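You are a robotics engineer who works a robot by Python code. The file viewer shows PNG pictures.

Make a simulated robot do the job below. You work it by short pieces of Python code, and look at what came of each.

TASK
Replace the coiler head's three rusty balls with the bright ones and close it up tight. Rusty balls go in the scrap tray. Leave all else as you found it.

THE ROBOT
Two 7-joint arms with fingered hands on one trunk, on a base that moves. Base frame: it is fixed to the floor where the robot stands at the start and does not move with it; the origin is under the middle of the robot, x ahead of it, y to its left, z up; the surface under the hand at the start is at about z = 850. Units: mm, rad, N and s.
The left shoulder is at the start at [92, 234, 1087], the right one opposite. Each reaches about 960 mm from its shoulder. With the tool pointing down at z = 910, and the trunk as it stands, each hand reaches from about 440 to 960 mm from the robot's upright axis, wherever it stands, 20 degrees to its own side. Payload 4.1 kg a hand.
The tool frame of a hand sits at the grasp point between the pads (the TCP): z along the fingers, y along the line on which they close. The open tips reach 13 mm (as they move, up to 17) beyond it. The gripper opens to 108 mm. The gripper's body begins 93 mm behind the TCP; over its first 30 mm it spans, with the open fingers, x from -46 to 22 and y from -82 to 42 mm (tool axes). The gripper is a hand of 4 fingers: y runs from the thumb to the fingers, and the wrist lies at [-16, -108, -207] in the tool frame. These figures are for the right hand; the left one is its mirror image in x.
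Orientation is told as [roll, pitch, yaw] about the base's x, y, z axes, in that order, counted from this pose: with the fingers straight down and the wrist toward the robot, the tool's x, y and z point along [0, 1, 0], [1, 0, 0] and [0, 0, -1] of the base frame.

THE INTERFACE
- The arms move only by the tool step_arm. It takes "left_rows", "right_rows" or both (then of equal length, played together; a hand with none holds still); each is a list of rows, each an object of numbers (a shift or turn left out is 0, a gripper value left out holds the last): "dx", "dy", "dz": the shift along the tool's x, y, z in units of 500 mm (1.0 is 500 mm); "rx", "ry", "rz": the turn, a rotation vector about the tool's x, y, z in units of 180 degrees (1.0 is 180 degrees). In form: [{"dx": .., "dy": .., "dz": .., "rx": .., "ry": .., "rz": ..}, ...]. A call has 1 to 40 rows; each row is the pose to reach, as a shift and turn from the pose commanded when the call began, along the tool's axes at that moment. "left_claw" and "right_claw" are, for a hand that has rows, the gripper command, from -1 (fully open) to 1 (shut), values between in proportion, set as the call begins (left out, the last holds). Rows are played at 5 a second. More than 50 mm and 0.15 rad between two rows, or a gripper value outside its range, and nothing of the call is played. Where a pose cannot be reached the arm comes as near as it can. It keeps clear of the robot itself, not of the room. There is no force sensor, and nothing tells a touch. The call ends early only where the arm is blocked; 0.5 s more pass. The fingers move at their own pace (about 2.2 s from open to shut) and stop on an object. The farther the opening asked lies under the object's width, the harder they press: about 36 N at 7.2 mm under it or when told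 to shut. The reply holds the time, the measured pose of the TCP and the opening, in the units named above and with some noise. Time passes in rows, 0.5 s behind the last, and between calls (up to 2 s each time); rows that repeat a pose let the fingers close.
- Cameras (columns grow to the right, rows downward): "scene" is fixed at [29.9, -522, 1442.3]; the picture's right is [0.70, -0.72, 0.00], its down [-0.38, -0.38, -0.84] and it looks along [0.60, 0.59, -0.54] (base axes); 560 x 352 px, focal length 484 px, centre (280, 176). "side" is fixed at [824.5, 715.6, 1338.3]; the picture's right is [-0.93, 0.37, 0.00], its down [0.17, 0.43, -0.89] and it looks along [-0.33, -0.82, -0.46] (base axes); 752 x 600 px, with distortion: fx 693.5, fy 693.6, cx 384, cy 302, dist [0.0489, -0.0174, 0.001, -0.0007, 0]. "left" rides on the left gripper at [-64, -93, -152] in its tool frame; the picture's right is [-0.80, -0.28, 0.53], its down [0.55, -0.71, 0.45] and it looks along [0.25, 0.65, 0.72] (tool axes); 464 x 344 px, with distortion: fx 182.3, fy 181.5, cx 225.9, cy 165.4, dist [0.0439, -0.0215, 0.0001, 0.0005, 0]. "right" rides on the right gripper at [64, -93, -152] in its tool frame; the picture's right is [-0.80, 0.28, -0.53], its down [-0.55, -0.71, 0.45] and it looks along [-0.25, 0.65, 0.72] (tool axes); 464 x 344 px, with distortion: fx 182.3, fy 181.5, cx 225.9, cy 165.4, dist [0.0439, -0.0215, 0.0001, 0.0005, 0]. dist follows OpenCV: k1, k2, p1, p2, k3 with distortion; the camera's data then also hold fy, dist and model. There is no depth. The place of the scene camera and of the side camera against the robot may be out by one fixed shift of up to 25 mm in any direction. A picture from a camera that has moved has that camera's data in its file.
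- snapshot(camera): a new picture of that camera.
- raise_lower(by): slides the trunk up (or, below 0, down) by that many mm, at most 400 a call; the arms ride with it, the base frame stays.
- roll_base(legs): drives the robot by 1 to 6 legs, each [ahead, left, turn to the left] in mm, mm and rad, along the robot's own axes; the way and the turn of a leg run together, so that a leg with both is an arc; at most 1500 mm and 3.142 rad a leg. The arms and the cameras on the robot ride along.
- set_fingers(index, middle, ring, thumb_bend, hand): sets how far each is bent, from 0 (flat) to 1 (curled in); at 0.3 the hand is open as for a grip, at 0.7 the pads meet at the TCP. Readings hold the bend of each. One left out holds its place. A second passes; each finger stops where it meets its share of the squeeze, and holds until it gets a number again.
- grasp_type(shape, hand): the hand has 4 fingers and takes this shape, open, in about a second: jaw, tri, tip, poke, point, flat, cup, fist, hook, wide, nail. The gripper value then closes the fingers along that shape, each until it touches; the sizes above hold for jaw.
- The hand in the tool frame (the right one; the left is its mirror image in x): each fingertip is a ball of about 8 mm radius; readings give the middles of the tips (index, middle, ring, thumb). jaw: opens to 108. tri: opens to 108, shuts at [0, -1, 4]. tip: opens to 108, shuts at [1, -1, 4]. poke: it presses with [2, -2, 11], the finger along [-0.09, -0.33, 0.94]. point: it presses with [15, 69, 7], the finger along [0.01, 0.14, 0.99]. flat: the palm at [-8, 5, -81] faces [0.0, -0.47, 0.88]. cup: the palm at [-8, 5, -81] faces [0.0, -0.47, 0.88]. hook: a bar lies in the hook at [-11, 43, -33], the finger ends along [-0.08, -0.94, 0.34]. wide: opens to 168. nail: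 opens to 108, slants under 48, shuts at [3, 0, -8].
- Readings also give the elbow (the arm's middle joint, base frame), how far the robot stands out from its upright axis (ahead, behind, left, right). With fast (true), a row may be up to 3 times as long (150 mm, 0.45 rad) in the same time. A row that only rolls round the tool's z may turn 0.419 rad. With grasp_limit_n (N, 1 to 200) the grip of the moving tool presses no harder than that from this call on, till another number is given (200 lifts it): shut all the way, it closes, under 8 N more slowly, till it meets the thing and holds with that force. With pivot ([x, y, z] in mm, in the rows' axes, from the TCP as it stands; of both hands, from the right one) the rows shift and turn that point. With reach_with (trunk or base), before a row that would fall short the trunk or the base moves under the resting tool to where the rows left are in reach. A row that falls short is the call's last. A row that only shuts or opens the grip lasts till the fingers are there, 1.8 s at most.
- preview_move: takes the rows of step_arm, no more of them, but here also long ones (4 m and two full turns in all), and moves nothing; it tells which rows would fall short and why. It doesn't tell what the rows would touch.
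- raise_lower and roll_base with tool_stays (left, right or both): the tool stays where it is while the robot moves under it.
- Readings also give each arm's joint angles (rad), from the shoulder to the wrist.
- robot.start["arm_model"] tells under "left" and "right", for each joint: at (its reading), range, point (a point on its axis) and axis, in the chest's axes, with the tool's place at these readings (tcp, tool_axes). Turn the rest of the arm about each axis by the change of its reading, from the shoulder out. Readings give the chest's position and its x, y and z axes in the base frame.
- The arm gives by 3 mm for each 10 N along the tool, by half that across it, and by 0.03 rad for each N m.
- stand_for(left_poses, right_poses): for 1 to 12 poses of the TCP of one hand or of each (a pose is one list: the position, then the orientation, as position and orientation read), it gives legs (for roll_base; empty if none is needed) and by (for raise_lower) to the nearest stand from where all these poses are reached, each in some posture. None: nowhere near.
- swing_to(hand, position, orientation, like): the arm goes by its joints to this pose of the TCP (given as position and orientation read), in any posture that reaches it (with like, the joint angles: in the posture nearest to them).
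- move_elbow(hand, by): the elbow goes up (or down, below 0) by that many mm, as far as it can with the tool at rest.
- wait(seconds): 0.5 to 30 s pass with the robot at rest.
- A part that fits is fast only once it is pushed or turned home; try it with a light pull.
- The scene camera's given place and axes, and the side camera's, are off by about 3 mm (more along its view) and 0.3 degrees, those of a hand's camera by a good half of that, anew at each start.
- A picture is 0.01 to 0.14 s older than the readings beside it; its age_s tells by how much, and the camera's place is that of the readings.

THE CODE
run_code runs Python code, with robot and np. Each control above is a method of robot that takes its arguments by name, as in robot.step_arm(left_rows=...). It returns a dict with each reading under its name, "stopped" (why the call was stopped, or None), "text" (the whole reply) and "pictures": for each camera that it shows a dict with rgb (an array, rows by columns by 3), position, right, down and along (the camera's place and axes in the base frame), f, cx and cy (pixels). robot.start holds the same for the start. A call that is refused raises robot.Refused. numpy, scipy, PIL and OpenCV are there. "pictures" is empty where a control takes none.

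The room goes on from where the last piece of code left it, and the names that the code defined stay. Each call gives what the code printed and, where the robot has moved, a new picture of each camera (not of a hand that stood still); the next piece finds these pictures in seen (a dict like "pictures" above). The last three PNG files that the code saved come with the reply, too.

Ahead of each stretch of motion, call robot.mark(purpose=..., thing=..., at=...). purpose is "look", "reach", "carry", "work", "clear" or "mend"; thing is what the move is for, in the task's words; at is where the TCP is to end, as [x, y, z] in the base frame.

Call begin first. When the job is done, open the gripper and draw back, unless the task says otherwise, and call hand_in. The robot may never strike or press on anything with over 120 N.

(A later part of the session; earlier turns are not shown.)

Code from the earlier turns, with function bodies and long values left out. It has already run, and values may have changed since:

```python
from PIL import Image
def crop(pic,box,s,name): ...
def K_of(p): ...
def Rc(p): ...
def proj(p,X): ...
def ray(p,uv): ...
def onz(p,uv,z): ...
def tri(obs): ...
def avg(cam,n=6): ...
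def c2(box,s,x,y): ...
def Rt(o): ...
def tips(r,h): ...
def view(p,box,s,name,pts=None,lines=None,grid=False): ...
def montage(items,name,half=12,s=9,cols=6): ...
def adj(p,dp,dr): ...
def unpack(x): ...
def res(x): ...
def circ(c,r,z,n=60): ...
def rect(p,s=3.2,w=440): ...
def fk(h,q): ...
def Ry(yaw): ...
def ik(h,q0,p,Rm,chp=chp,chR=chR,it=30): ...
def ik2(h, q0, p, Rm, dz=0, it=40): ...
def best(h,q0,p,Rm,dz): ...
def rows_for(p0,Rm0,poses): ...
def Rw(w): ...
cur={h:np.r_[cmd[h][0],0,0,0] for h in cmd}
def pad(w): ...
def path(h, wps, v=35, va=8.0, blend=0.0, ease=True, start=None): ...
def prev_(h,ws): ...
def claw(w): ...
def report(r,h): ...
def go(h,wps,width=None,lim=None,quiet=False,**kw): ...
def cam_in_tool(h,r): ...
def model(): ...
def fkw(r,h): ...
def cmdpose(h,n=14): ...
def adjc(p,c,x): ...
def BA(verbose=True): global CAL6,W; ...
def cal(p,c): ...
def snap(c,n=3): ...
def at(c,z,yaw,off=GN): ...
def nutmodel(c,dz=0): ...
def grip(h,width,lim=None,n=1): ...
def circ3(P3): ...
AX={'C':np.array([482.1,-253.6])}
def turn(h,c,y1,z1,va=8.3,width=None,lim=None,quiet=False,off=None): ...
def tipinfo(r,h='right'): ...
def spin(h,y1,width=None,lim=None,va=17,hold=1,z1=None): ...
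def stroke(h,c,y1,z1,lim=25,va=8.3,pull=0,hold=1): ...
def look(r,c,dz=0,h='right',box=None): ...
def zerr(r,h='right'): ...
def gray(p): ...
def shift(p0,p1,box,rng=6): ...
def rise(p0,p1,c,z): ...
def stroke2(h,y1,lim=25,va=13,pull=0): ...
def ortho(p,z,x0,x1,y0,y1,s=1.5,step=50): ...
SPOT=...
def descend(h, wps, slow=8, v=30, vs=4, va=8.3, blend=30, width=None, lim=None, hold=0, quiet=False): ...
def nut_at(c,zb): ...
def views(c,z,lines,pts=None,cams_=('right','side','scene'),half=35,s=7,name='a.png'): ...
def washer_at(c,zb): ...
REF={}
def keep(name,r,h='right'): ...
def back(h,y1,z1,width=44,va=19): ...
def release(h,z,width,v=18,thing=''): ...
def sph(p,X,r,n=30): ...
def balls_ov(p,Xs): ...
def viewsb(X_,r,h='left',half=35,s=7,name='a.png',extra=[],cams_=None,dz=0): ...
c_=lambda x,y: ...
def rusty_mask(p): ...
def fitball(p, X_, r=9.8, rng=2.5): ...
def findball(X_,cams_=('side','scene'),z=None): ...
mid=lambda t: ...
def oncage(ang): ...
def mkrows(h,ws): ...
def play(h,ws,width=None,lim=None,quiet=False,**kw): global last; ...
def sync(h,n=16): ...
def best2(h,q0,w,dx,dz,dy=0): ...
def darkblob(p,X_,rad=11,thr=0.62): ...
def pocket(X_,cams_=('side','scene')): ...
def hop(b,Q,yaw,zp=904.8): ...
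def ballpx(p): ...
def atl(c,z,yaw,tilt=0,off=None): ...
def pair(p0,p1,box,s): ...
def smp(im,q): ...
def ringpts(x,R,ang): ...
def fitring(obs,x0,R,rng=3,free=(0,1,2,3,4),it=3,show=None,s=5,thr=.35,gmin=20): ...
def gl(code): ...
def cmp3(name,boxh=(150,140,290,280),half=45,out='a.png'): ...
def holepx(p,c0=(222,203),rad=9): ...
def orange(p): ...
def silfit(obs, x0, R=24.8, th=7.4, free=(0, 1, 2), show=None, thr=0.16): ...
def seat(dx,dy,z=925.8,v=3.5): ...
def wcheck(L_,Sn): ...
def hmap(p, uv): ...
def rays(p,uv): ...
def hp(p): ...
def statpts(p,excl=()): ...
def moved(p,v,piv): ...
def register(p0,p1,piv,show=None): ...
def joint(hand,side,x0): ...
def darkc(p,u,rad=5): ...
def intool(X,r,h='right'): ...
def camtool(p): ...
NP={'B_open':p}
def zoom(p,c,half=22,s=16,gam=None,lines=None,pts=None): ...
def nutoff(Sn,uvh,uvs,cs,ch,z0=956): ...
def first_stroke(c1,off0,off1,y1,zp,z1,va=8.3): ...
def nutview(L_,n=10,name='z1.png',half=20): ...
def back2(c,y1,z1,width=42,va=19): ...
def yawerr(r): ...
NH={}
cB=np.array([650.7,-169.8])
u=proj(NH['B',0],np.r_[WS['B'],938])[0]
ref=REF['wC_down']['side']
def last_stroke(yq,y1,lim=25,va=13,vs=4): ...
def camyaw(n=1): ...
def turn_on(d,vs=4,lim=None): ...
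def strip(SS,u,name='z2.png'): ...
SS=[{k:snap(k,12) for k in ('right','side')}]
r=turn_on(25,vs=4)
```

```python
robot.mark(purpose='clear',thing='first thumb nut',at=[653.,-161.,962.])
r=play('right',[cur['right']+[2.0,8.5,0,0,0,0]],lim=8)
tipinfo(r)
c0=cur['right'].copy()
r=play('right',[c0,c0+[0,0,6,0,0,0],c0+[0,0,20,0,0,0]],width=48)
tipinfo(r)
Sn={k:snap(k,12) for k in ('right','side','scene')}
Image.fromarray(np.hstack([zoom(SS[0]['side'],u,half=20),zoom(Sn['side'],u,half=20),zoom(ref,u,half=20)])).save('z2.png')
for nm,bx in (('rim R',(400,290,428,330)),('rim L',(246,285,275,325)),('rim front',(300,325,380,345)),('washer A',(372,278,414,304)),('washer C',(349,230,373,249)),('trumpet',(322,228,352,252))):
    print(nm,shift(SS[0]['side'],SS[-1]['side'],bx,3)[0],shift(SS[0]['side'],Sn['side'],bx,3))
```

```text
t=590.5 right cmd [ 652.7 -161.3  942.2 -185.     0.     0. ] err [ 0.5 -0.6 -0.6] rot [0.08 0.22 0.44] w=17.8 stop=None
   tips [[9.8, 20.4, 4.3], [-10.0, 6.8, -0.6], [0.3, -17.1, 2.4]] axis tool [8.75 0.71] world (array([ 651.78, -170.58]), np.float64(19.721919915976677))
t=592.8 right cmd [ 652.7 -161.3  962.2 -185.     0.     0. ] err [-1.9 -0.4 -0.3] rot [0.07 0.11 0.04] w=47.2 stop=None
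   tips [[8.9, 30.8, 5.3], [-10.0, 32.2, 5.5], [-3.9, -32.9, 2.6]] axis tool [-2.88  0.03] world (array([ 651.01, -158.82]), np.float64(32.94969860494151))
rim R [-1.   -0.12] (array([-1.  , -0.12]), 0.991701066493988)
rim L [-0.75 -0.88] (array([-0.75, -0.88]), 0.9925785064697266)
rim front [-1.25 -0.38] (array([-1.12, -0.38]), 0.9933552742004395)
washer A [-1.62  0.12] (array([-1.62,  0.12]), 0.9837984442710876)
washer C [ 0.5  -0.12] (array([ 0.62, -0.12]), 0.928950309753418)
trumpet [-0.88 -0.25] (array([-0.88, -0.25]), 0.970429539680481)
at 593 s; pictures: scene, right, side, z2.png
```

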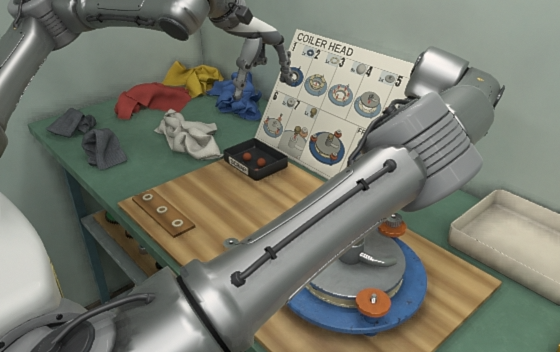

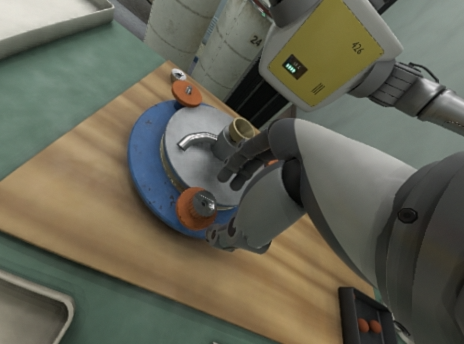

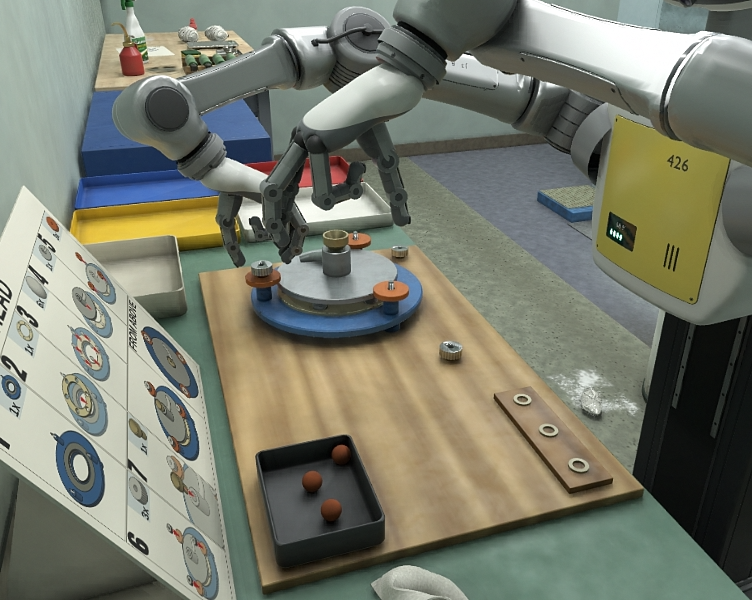

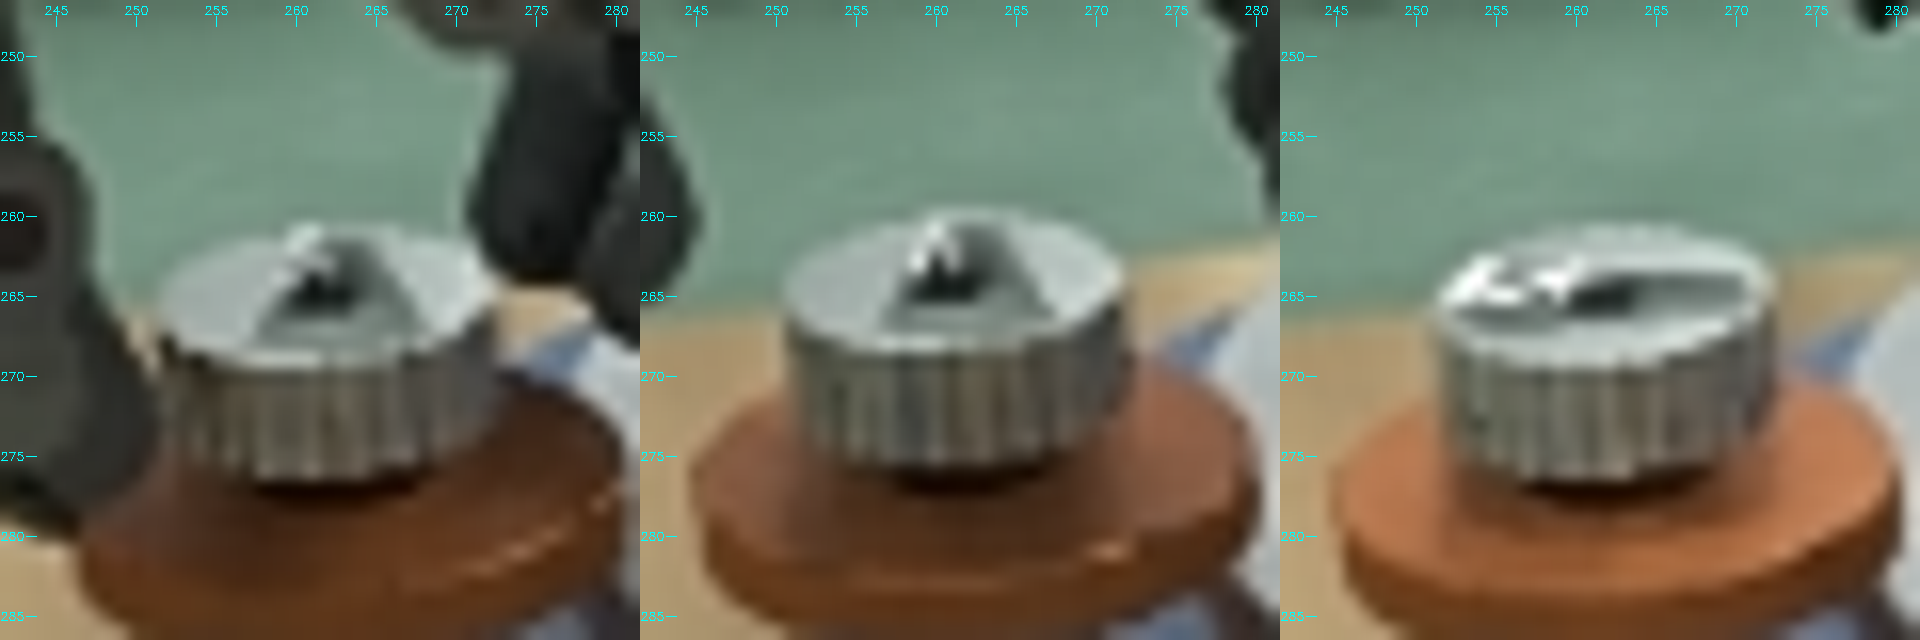

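```python
print('C',silfit([(Sn['side'],None),(Sn['scene'],None)],[481.5,-253.3,925.5],free=(0,1),show='c.png'))
print('A',silfit([(Sn['side'],None)],[496,-64.9,925.45],free=(0,1)))
print('B',silfit([(Sn['side'],None),(Sn['scene'],None)],[650,-172,925.2],free=(0,1)))
w=at(SPOT['nC'],878.8,-100); print(w)
robot.mark(purpose='reach',thing='second thumb nut',at=[float(x) for x in w[:3]])
c0=cur['right'].copy()
r=descend('right',[[c0[0]-8,c0[1]-25,990,-180,0,0],[560,-275,992,-150,0,0],[w[0]+4,w[1],975,-104,0,0],[w[0],w[1],925,-100,0,0],w],slow=12,v=30,vs=6,blend=35,width=44)
print(zerr(r))
im=views(SPOT['nC'],875,nut_at(SPOT['nC'],862.5),pts=tips(r,'right'),half=30,s=9,cams_=('right','side'))
tipinfo(r)
p=snap('right',6); NP['C_open']=p
x,e,n=fitring([(p,np.arange(0,360,8))],[386.3,-289.9,878.9,0,0],14.5,rng=2.5,free=(0,1),show='b.png',s=12,thr=.6); print(x,e,n,intool(x[:3],r),proj(p,x[:3]))
Sn={k:snap(k,8) for k in ('right','side','scene')}
print('A',silfit([(Sn['side'],None),(Sn['scene'],None)],[496,-64.9,925.45],free=(0,1)))
print('B',silfit([(Sn['side'],None),(Sn['scene'],None)],[650,-172,925.2],free=(0,1)))
```

```text
C (array([ 480.95, -252.89,  925.5 ]), np.float64(0.11), [35, 62])
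A (array([496.43, -65.32, 925.45]), np.float64(0.1), [59])
B (array([ 650.44, -172.73,  925.2 ]), np.float64(0.19), [47, 39])
[ 386.97 -289.    878.8  -100.      0.      0.  ]
t=596.6 right cmd [ 386.97 -289.    878.8  -100.      0.      0.  ] err [-1.77 -0.9  -0.4 ] rot [-0.09 -0.16  0.13] w=43.2 stop=None
(np.float64(-0.39999999999997726), np.float64(-1.2999999999999545))
   tips [[8.3, 30.7, 4.2], [-9.6, 28.6, 4.7], [-2.0, -30.1, 3.1]] axis tool [2.79 0.36] world (array([ 387.9 , -290.74]), np.float64(30.836109326743443))
[ 385.65 -291.62  878.9     0.      0.  ] 0.25 [45] [ 0.74  1.62 -0.5 ] [[223.42 201.13]]
A (array([496.45, -65.35, 925.45]), np.float64(0.1), [59, 0])
B (array([ 650.51, -172.72,  925.2 ]), np.float64(0.12), [48, 0])
at 597 s; pictures: scene, right, side, c.png, a.png, b.png
```

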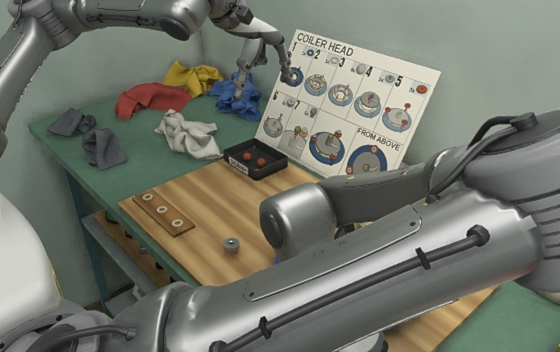

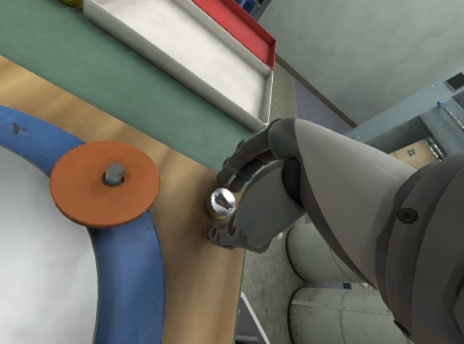

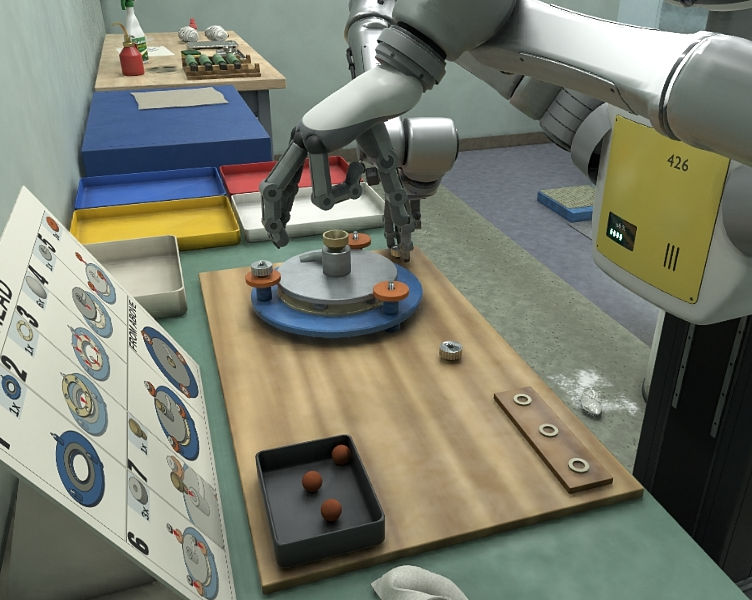

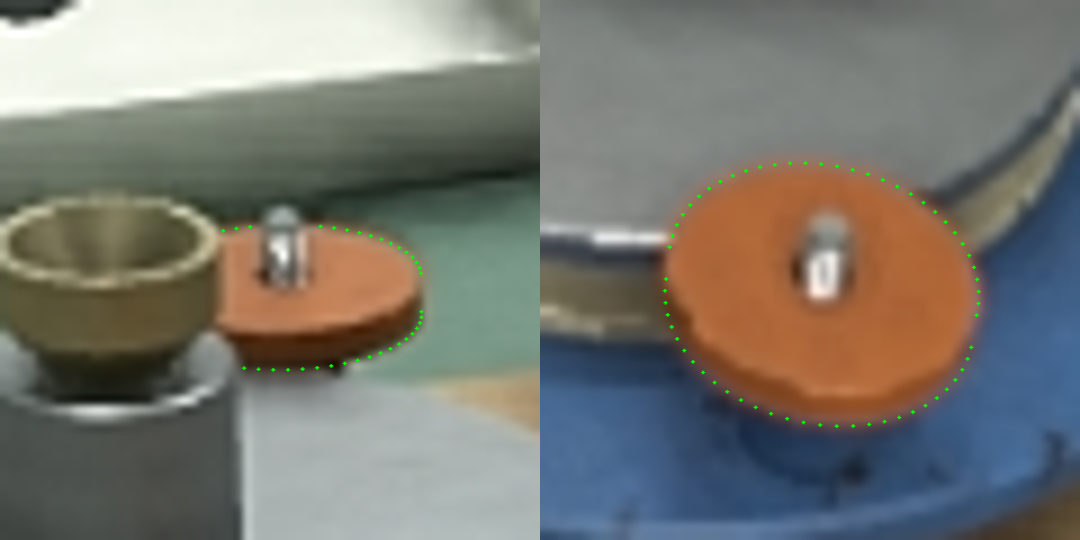

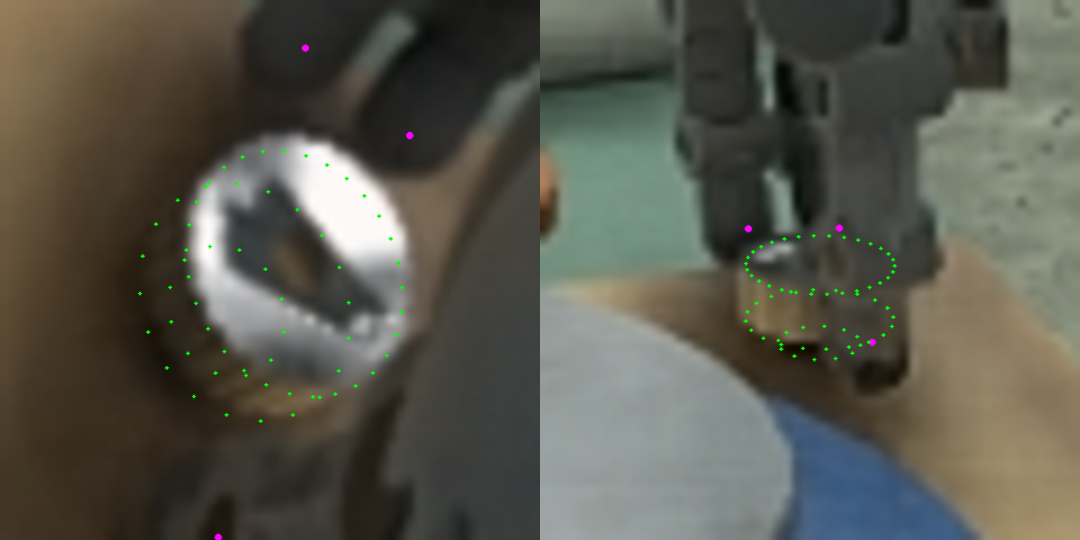

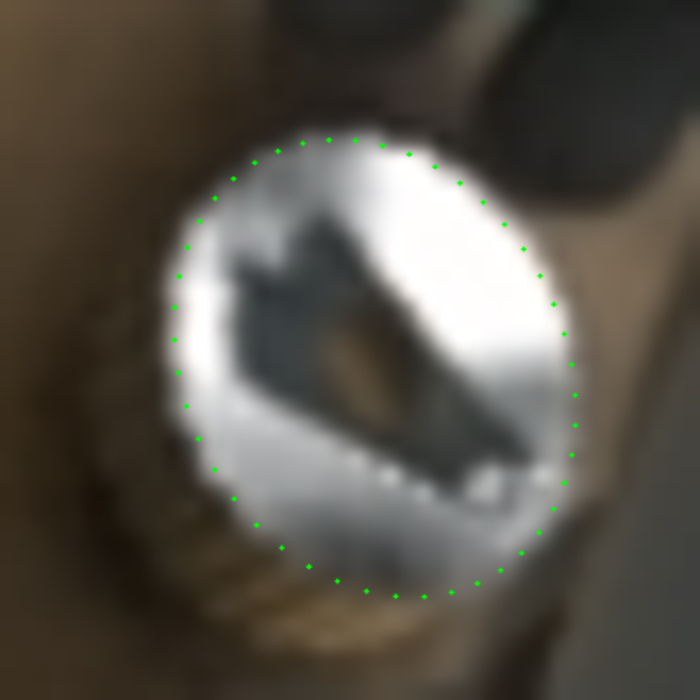

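```python
AX0={k:np.array(v) for k,v in AX.items()}
AX['C']=np.array([481.05,-252.9]); AX['A']=np.array([496.8,-65.7]); AX['B']=np.array([651.3,-173.2])
WS={'B':np.array([650.5,-172.7]),'A':np.array([496.45,-65.35]),'C':np.array([480.95,-252.9])}
r=play('right',[cur['right']+[0,-1.0,0.5,0,0,0]],width=0,lim=25,quiet=True)
r=grip('right',0,lim=25); tipinfo(r)
assert 15<r['right_gripper_width']<26
NP['C_grip']=snap('right',6)
w=at(AX['C'],956,30,off=np.array([0.5,-1.3]))
robot.mark(purpose='carry',thing='second thumb nut onto its stud',at=[float(w[0]),float(w[1]),946.])
c0=cur['right'].copy()
r=descend('right',[[c0[0],c0[1],886,-100,0,0],[c0[0]+6,c0[1]+2,972,-80,0,0],[w[0]-15,w[1]-6,972,0,0,0],[w[0],w[1],968,28,0,0],w],slow=6,v=24,vs=4,blend=22)
def hoverview(L_):
    Sn={k:snap(k,14) for k in ('right','side','scene')}; NP[L_+'_hover']=Sn
    u=proj(Sn['side'],np.r_[WS[L_],945])[0]; v=proj(Sn['scene'],np.r_[WS[L_],945])[0]
    Image.fromarray(np.hstack([zoom(Sn['right'],(221,203),half=20,gam=90),zoom(Sn['side'],u,half=20),zoom(Sn['scene'],v,half=20)])).save('z1.png')
    wh=silfit([(Sn['right'],None)],np.r_[AX[L_],925.4],free=(0,1),show='b.png'); print('hand washer',wh)
    for z in (925.4,936,955,956): print(z,proj(Sn['side'],np.r_[WS[L_],z]),proj(Sn['right'],np.r_[wh[0][:2],z]),proj(Sn['scene'],np.r_[WS[L_],z]))
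    return Sn,wh[0]
Sn,wh=hoverview('C'); tipinfo(r); print(zerr(r))
```

```text
t=598.8 right cmd [ 386.97 -290.    879.3  -100.      0.      0.  ] err [-0.17  0.2   0.4 ] rot [-0.09 -0.16  0.02] w=19.1 stop=None
   tips [[9.0, 17.1, 3.7], [-8.8, 16.2, 4.7], [-1.2, -21.1, 3.8]] axis tool [ 1.   -1.23] world (array([ 388.01, -288.77]), np.float64(19.994944340538773))
t=603.5 right cmd [ 482.43 -252.68  956.     30.      0.      0.  ] err [-0.73 -1.42  0.2 ] rot [ 0.15  0.09 -0.09] w=17.2 stop=None
hand washer (array([ 483.19, -252.9 ,  925.4 ]), np.float64(0.24), [35])
925.4 [[354.9  238.32]] [[208.47 209.39]] [[372.94 300.11]]
936 [[354.78 232.17]] [[212.87 206.81]] [[373.64 294.95]]
955 [[354.55 221.02]] [[221.63 201.67]] [[374.93 285.47]]
956 [[354.53 220.43]] [[222.12 201.38]] [[375.   284.96]]
   tips [[9.4, 16.5, 3.7], [-9.5, 16.6, 5.3], [-1.2, -21.1, 3.8]] axis tool [-0.14 -1.1 ] world (array([ 480.81, -254.76]), np.float64(20.023613978084125))
(np.float64(0.20000000000004547), np.float64(0.5))
at 603 s; pictures: scene, right, side, z1.png, b.png
```

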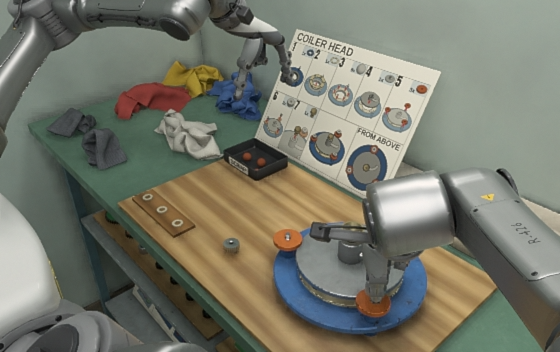

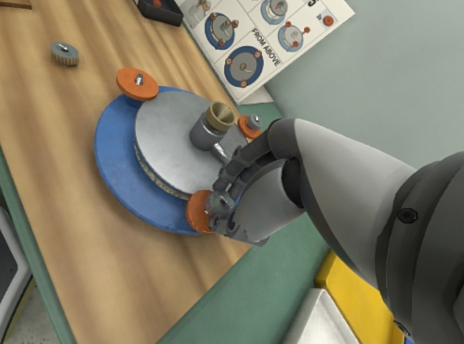

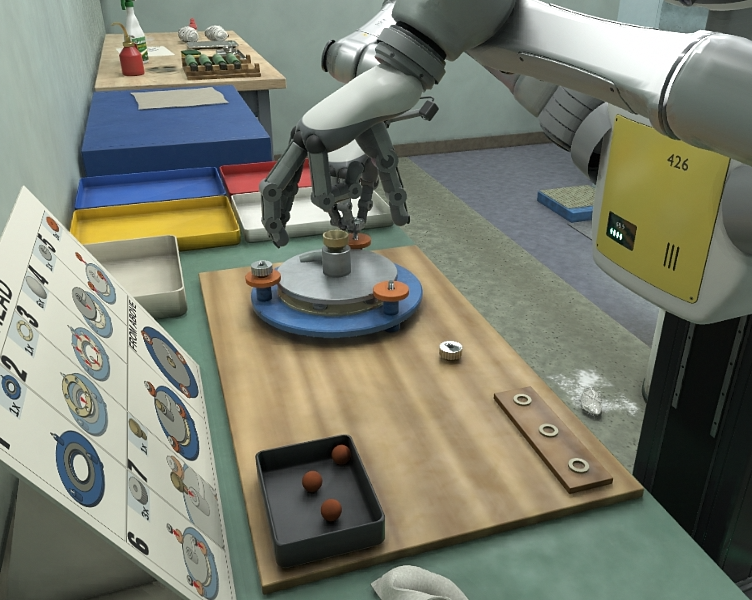

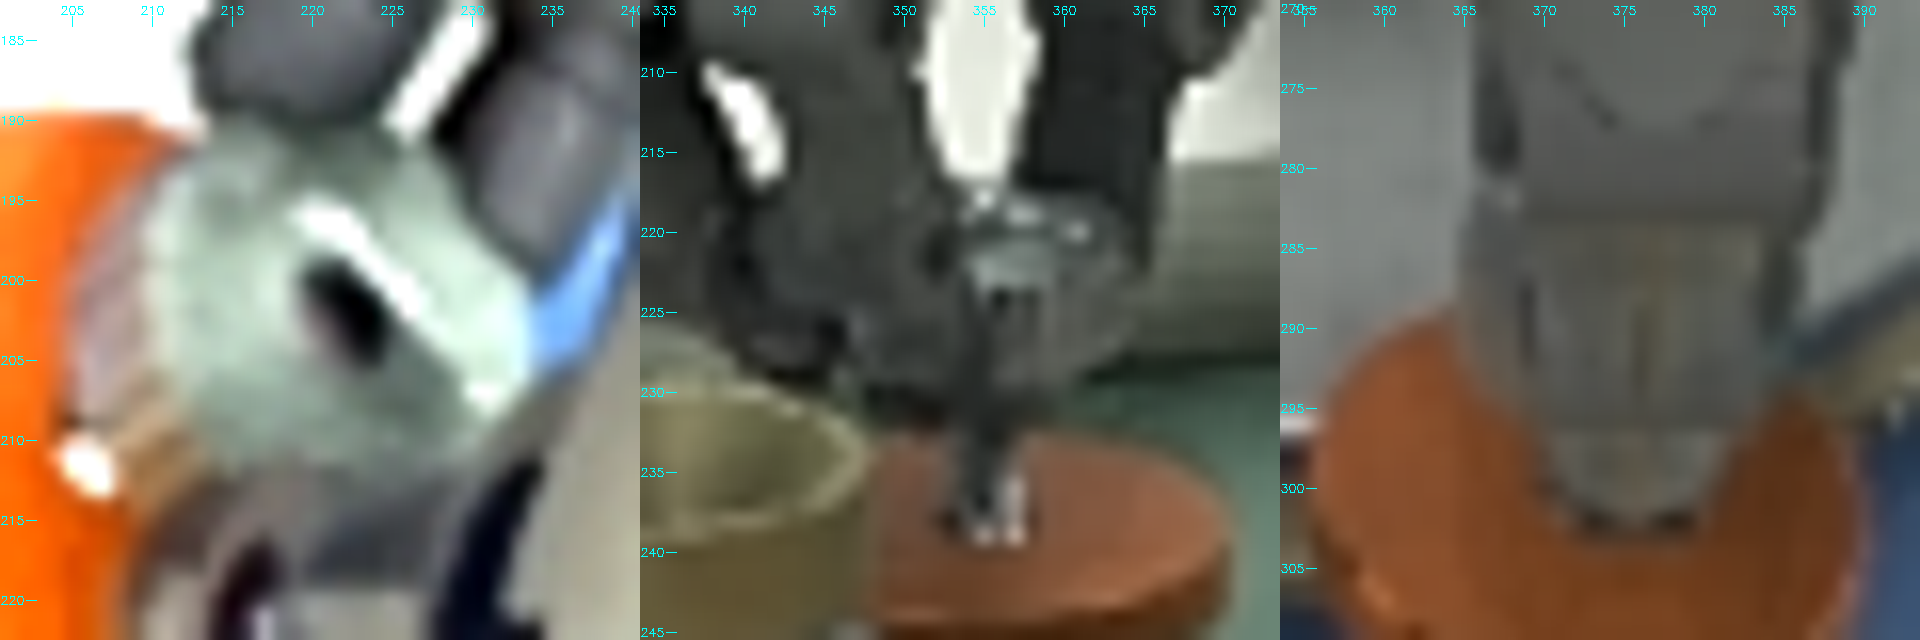

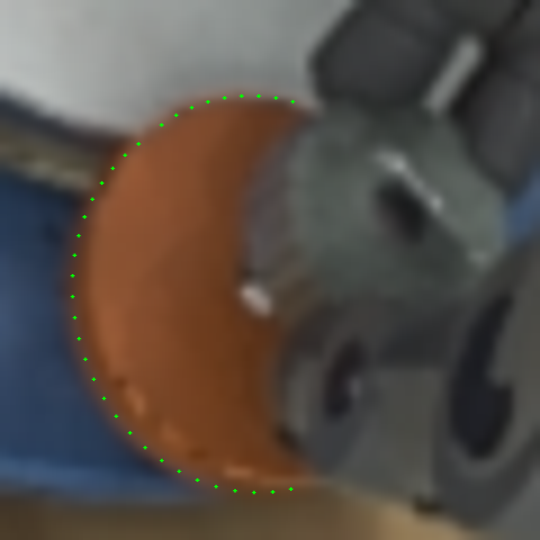

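```python
v,res_=nutoff(Sn,[221.8,202.1],[354.9,220.2],WS['C'],wh); print(v,res_)
assert np.abs(v[:2]).max()<2.5
r=seat(-0.7*v[0],-0.8*v[1],946.0,v=2.5)
print(zerr(r)); tipinfo(r)
Sn=nutview('C')
for z in (942.9,947.1,952.4): print(z,proj(Sn['side'],np.r_[WS['C'],z]))
```

```text
[ -0.85  -0.42 956.07] [ 0.04 -0.    0.05  0.03]
t=605.0 right cmd [ 483.02 -252.35  946.     30.      0.      0.  ] err [-1.22 -0.45  1.3 ] rot [ 0.05  0.03 -0.09] w=16.5 stop=None
(np.float64(1.2999999999999545), np.float64(0.40000000000009095))
   tips [[9.5, 15.7, 4.0], [-8.7, 14.4, 4.4], [-1.2, -21.1, 3.8]] axis tool [ 1.62 -1.96] world (array([ 479.29, -252.38]), np.float64(19.34295884452168))
942.9 [[354.69 228.15]]
947.1 [[354.64 225.68]]
952.4 [[354.58 222.56]]
at 605 s; pictures: scene, right, side, z1.png
```

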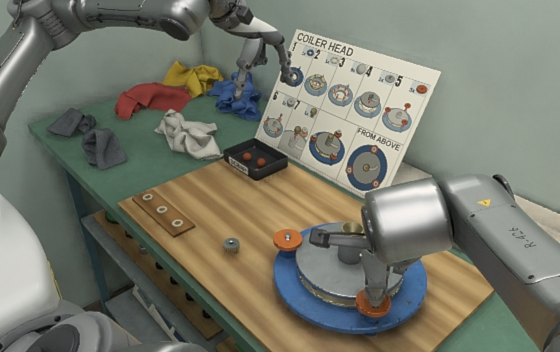

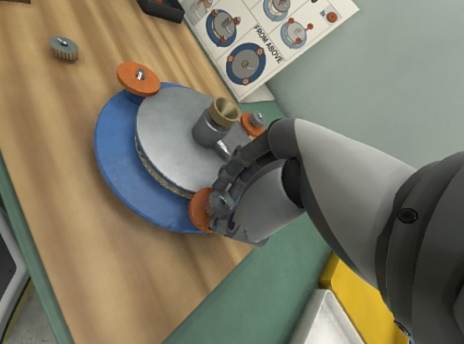

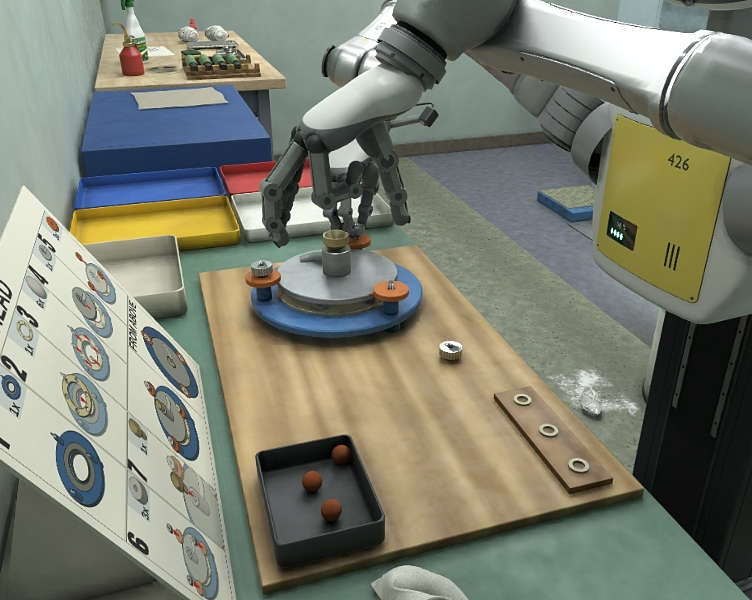

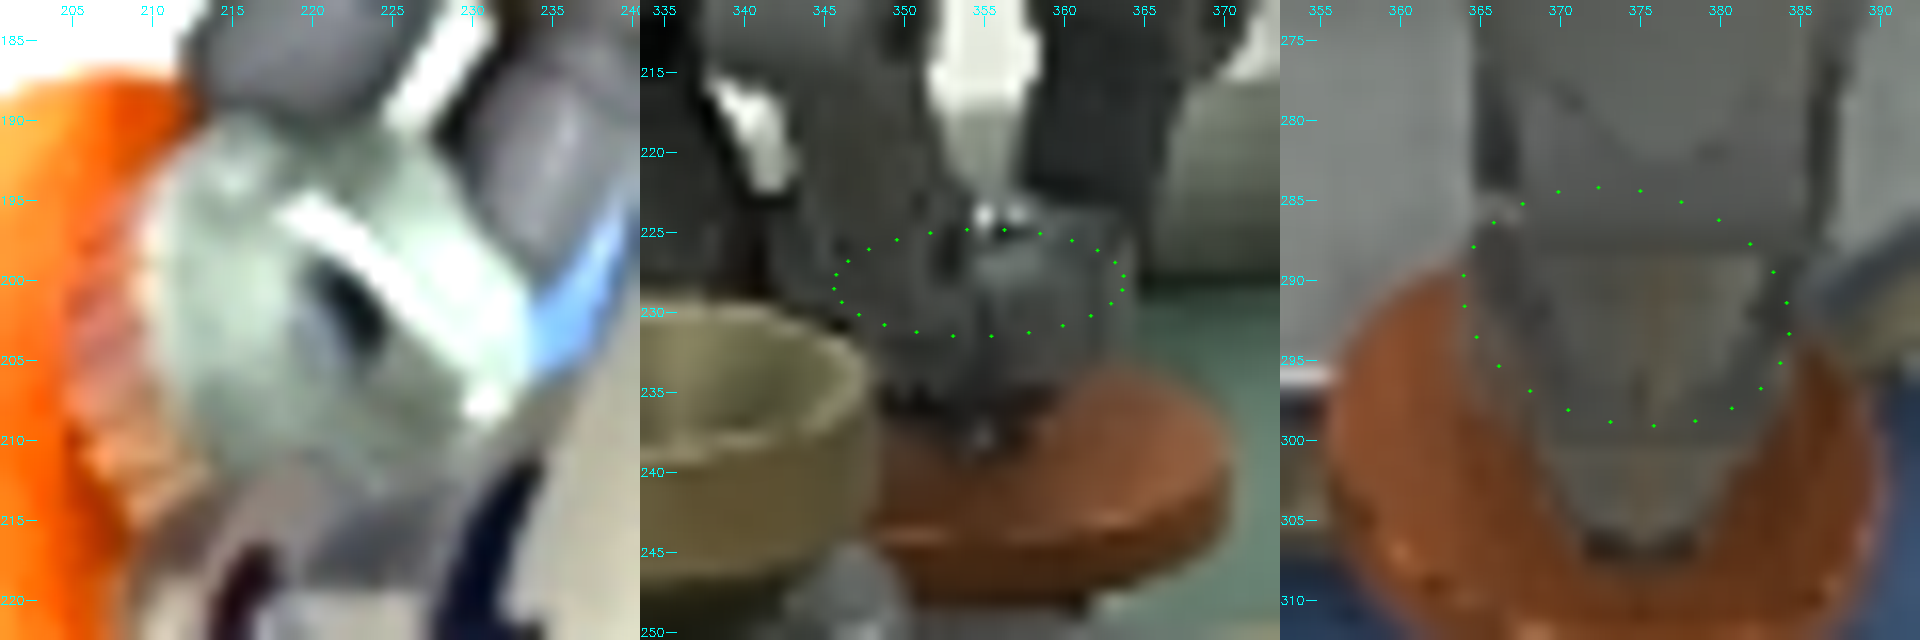

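```python
cC=np.array([481.2,-252.7])
ws=first_stroke(cC,np.array([0.5,-1.5]),[0.3,-1.0],-285,945.0,944.2)
robot.mark(purpose='work',thing='second thumb nut',at=[float(x) for x in ws[-1][:3]])
r=play('right',ws)
z0=zerr(r); s0=snap('right',6); s1=snap('side',6)
r=play('right',[cur['right']+[0,0,2,0,0,0],cur['right']+[0,0,3.5,0,0,0]])
print(z0,zerr(r))
Sn=nutview('C')
print('side',shift(s1,Sn['side'],(348,205,370,236),4),'hand bg',shift(s0,Sn['right'],(160,170,203,240),4))
```

```text
t=613.3 right cmd [ 481.75 -251.81  944.2  -285.      0.      0.  ] err [ 0.35 -2.09  1.3 ] rot [ 0.08 -0.14  0.  ] w=17.2 stop=None
t=614.2 right cmd [ 481.75 -251.81  947.7  -285.      0.      0.  ] err [-0.25 -0.89 -2.5 ] rot [ 0.25  0.05 -0.11] w=17.0 stop=None
(np.float64(1.2999999999999545), np.float64(0.2999999999999545)) (np.float64(-2.5), np.float64(-2.599999999999909))
side (array([-0.12, -0.5 ]), 0.9573222398757935) hand bg (array([-0.12,  0.  ]), 0.9929670095443726)
at 614 s; pictures: scene, right, side, z1.png
```

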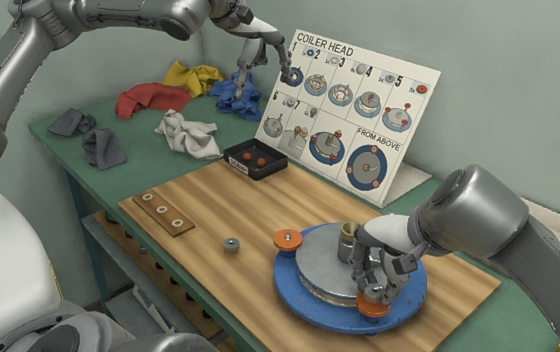

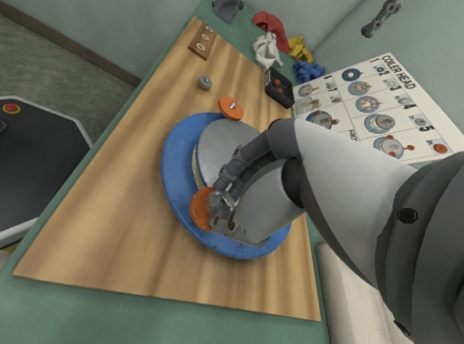

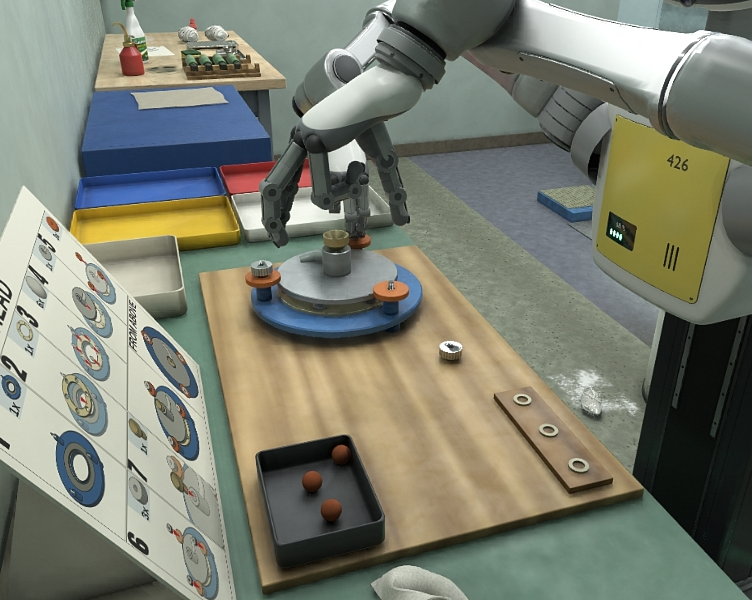

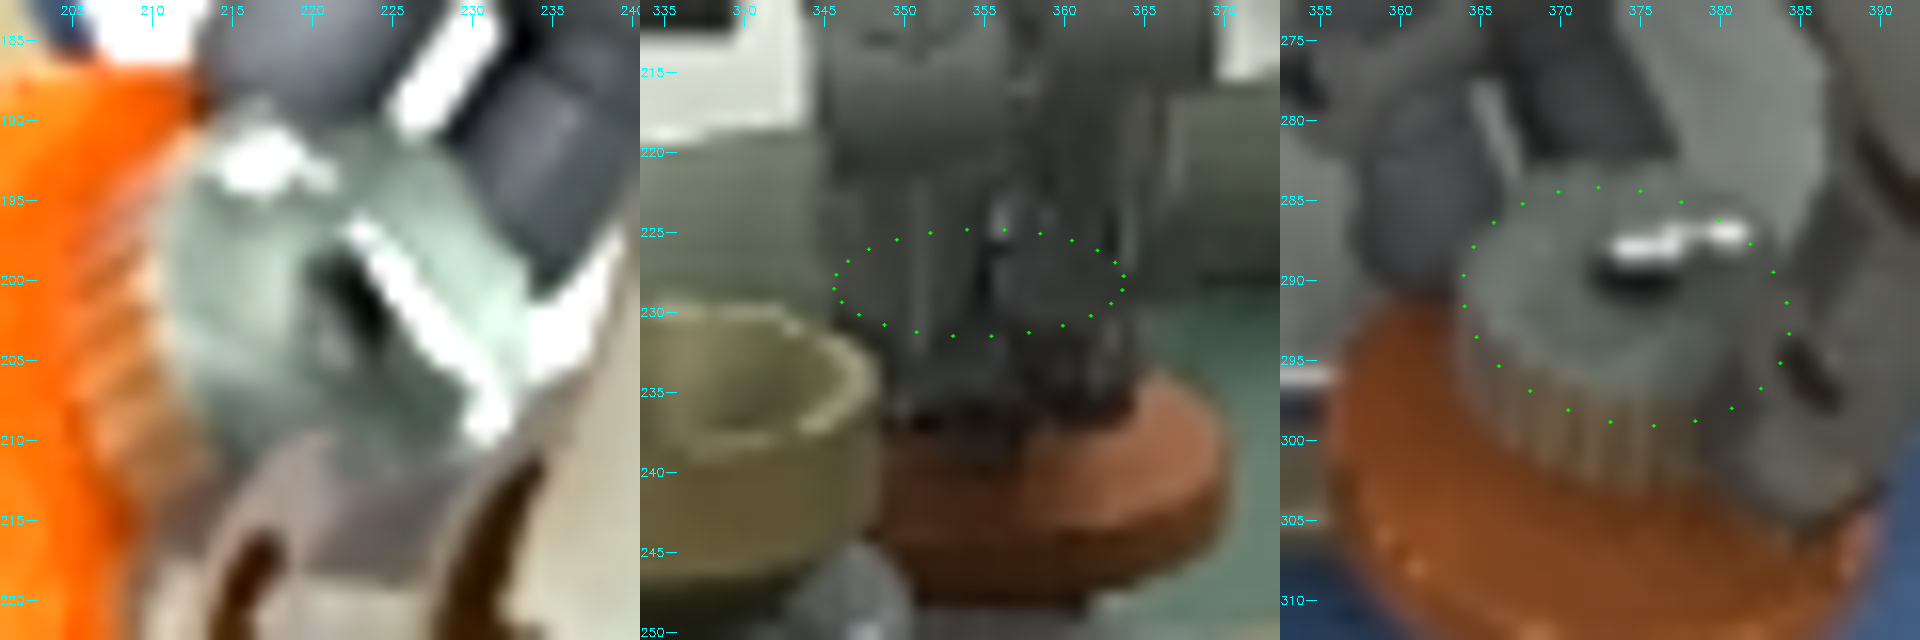

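```python
cC=np.array([481.2,-252.6])
for i,z in enumerate((944.6,943.6)):
    r=back2(cC,32,z)
    NH['C',i]={k:snap(k,10) for k in ('side','scene')}
    r=stroke2('right',-288,lim=25,va=13)
    print('  yawerr',round(yawerr(r),2),zerr(r)); tipinfo(r)
    NH['Ce',i]={k:snap(k,10) for k in ('side','scene')}
r=back2(cC,32,942.6)
NH['C',2]={k:snap(k,10) for k in ('side','scene','right')}
st={k:cal(robot.start['pictures'][k],k) for k in ('side','scene')}
u=proj(st['side'],np.r_[WS['C'],938])[0]; v=proj(st['scene'],np.r_[WS['C'],938])[0]
Image.fromarray(np.vstack([np.hstack([zoom(pp['side'],u,half=15,lines=[circ(WS['C'],14.5,942.9,24)]) for pp in (NH['C',0],NH['C',1],NH['C',2],st)]),np.hstack([zoom(pp['scene'],v,half=15,lines=[circ(WS['C'],14.5,942.9,24)]) for pp in (Sn,NH['Ce',0],NH['Ce',1],st)])])).save('z2.png')
```

```text
t=626.6 right cmd [ 481.2 -252.6  944.6 -288.     0.     0. ] err [ 0.  -1.7 -1.3] rot [ 0.47 -0.03  0.19] w=17.9 stop=None
  yawerr 0.19 (np.float64(-1.3000000000000682), np.float64(-1.8999999999999773))
   tips [[9.9, 15.9, 4.2], [-9.5, 16.9, 5.7], [-0.6, -19.6, 3.4]] axis tool [-0.66 -0.28] world (array([ 481.75, -254.74]), np.float64(19.325746015899636))
t=639.3 right cmd [ 481.2 -252.6  943.6 -288.     0.     0. ] err [ 0.6 -0.6 -0.1] rot [ 0.38  0.06 -0.04] w=18.5 stop=None
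  yawerr -0.04 (np.float64(-0.10000000000002274), np.float64(-1.3999999999999773))
   tips [[9.7, 15.9, 4.0], [-8.7, 17.0, 4.5], [-0.9, -20.3, 3.0]] axis tool [-0.53 -0.76] world (array([ 482.07, -254.06]), np.float64(19.54984314935737))
at 645 s; pictures: scene, right, side, z2.png
```

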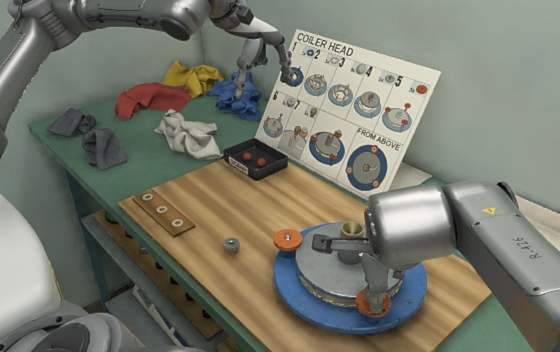

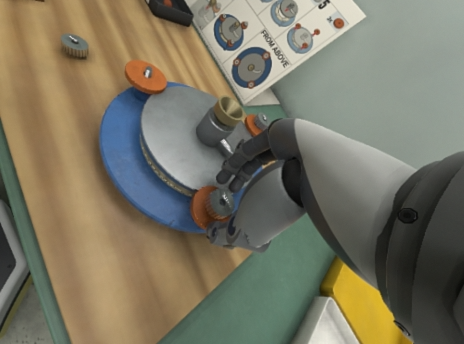

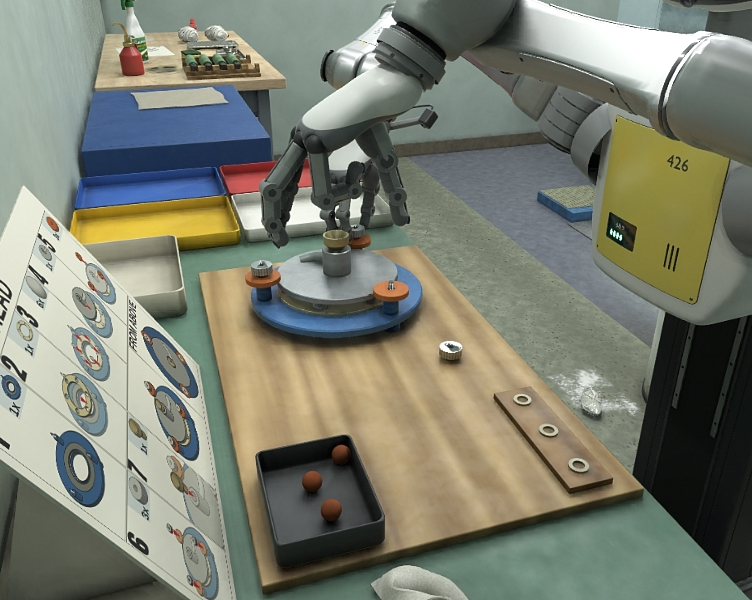

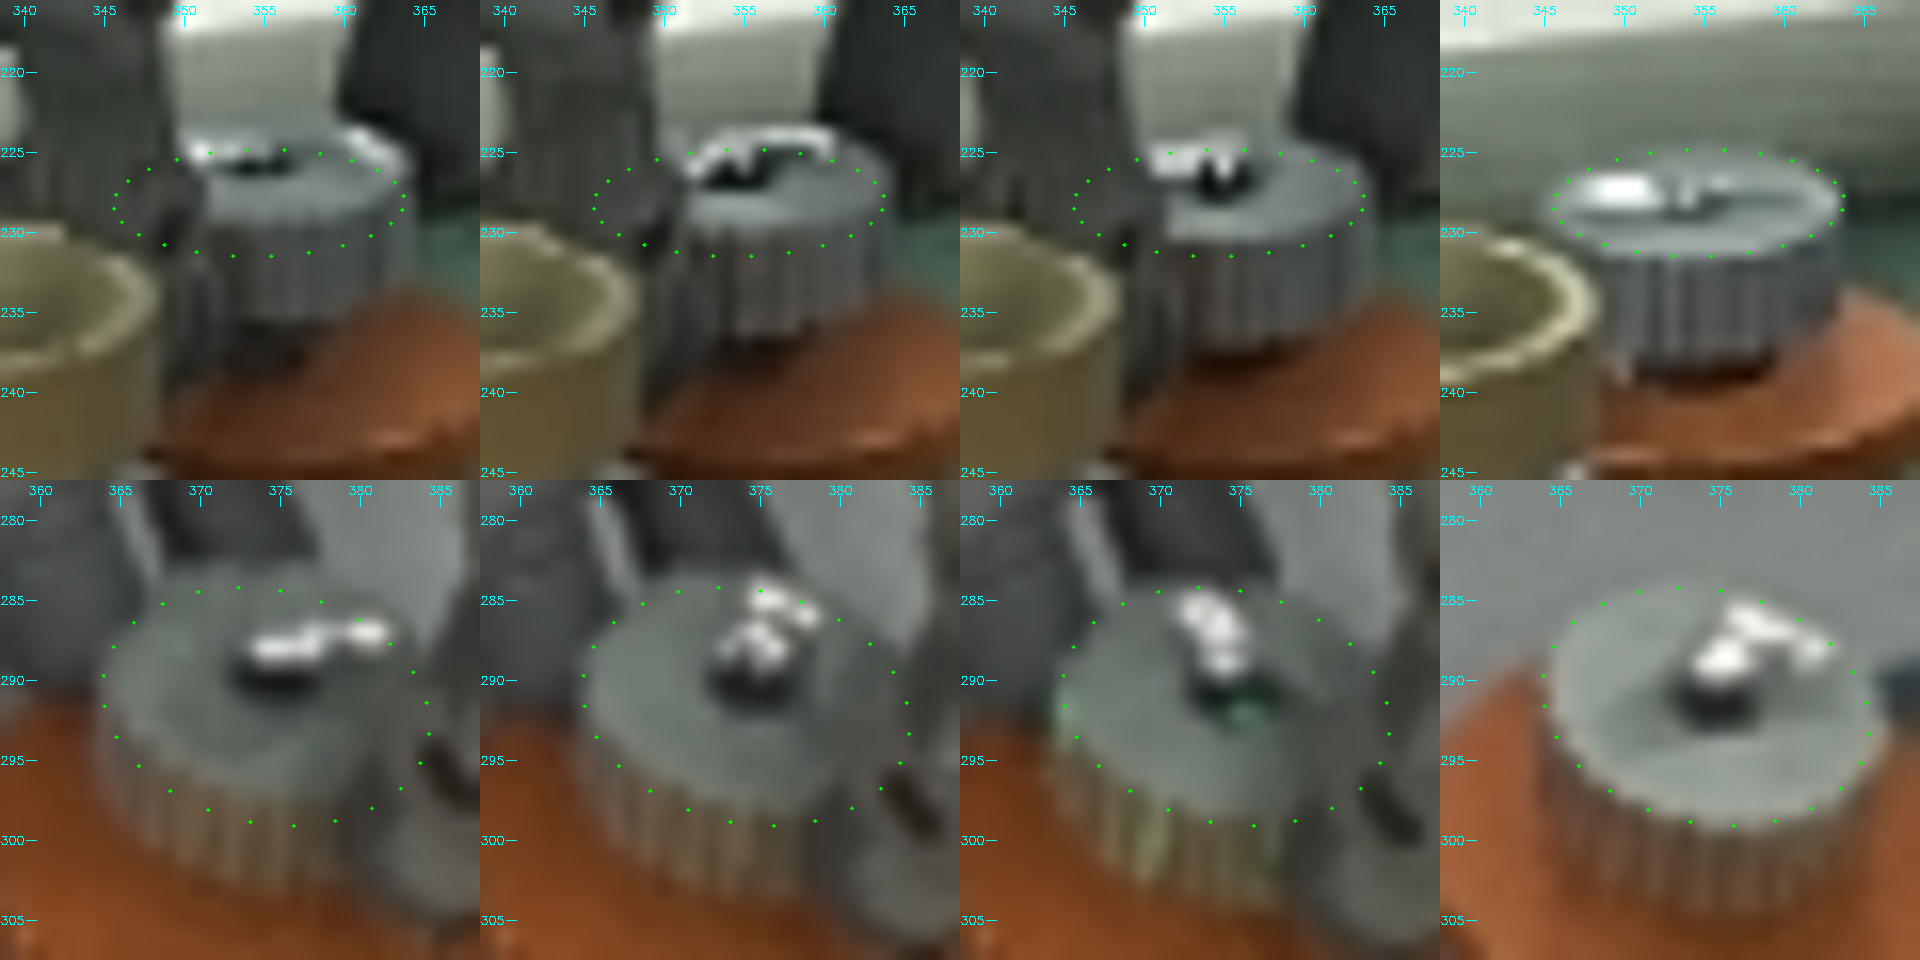

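```python
r=stroke2('right',-288,lim=25,va=13)
print('  yawerr',round(yawerr(r),2),zerr(r)); tipinfo(r)
assert yawerr(r)<0.5
r=back2(cC,32,942.0)
NH['C',3]={k:snap(k,10) for k in ('side','scene','right')}
for j in range(4): print(j,shift(st['side'],NH['C',j]['side'],(352,228,364,240),4))
Image.fromarray(np.hstack([zoom(pp['side'],u,half=15,lines=[circ(WS['C'],14.5,942.9,24)]) for pp in (NH['C',1],NH['C',2],NH['C',3],st)])).save('z1.png')
r=last_stroke(-195,-215,vs=5)
print('  yawerr',round(yawerr(r),2),camyaw(),zerr(r)); tipinfo(r)
SS=[{k:snap(k,10) for k in ('right','side','scene')}]
def strip(SS,u,name='z2.png'):
    Image.fromarray(np.vstack([np.hstack([zoom(s_['side'],u,half=15) for s_ in SS[-4:]]),np.hstack([zoom(s_['right'],(221,201),half=15,gam=92) for s_ in SS[-4:]])])).save(name)
strip([NH['C',3]]+SS,u)
```

```text
t=651.7 right cmd [ 481.2 -252.6  942.6 -288.     0.     0. ] err [ 2.6 -2.1 -1.1] rot [ 0.11 -0.22 -0.09] w=19.1 stop=None
  yawerr -0.09 (np.float64(-1.1000000000000227), np.float64(-1.8000000000000682))
   tips [[9.4, 17.9, 3.9], [-10.3, 14.6, 4.2], [-0.9, -19.8, 3.7]] axis tool [ 2.34 -0.43] world (array([ 481.45, -254.37]), np.float64(19.64080872769752))
0 (array([ 0.12, -2.5 ]), 0.8772379755973816)
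1 (array([ 0.25, -1.88]), 0.8394420146942139)
2 (array([-0.12, -1.12]), 0.8369151949882507)
3 (array([-0.62, -0.12]), 0.8496546745300293)
t=663.8 right cmd [ 481.2 -252.6  942.  -215.     0.     0. ] err [ 0.1 -1.2  0. ] rot [0.02 0.33 0.76] w=18.2 stop=None
  yawerr 0.76 0.8041318084713112 (np.float64(0.0), np.float64(-0.2999999999999545))
   tips [[9.9, 15.3, 4.3], [-8.6, 16.7, 4.2], [-0.5, -19.9, 3.2]] axis tool [-0.62 -0.73] world (array([ 482.23, -253.7 ]), np.float64(19.173233621426586))
at 664 s; pictures: scene, right, side, z1.png, z2.png
```

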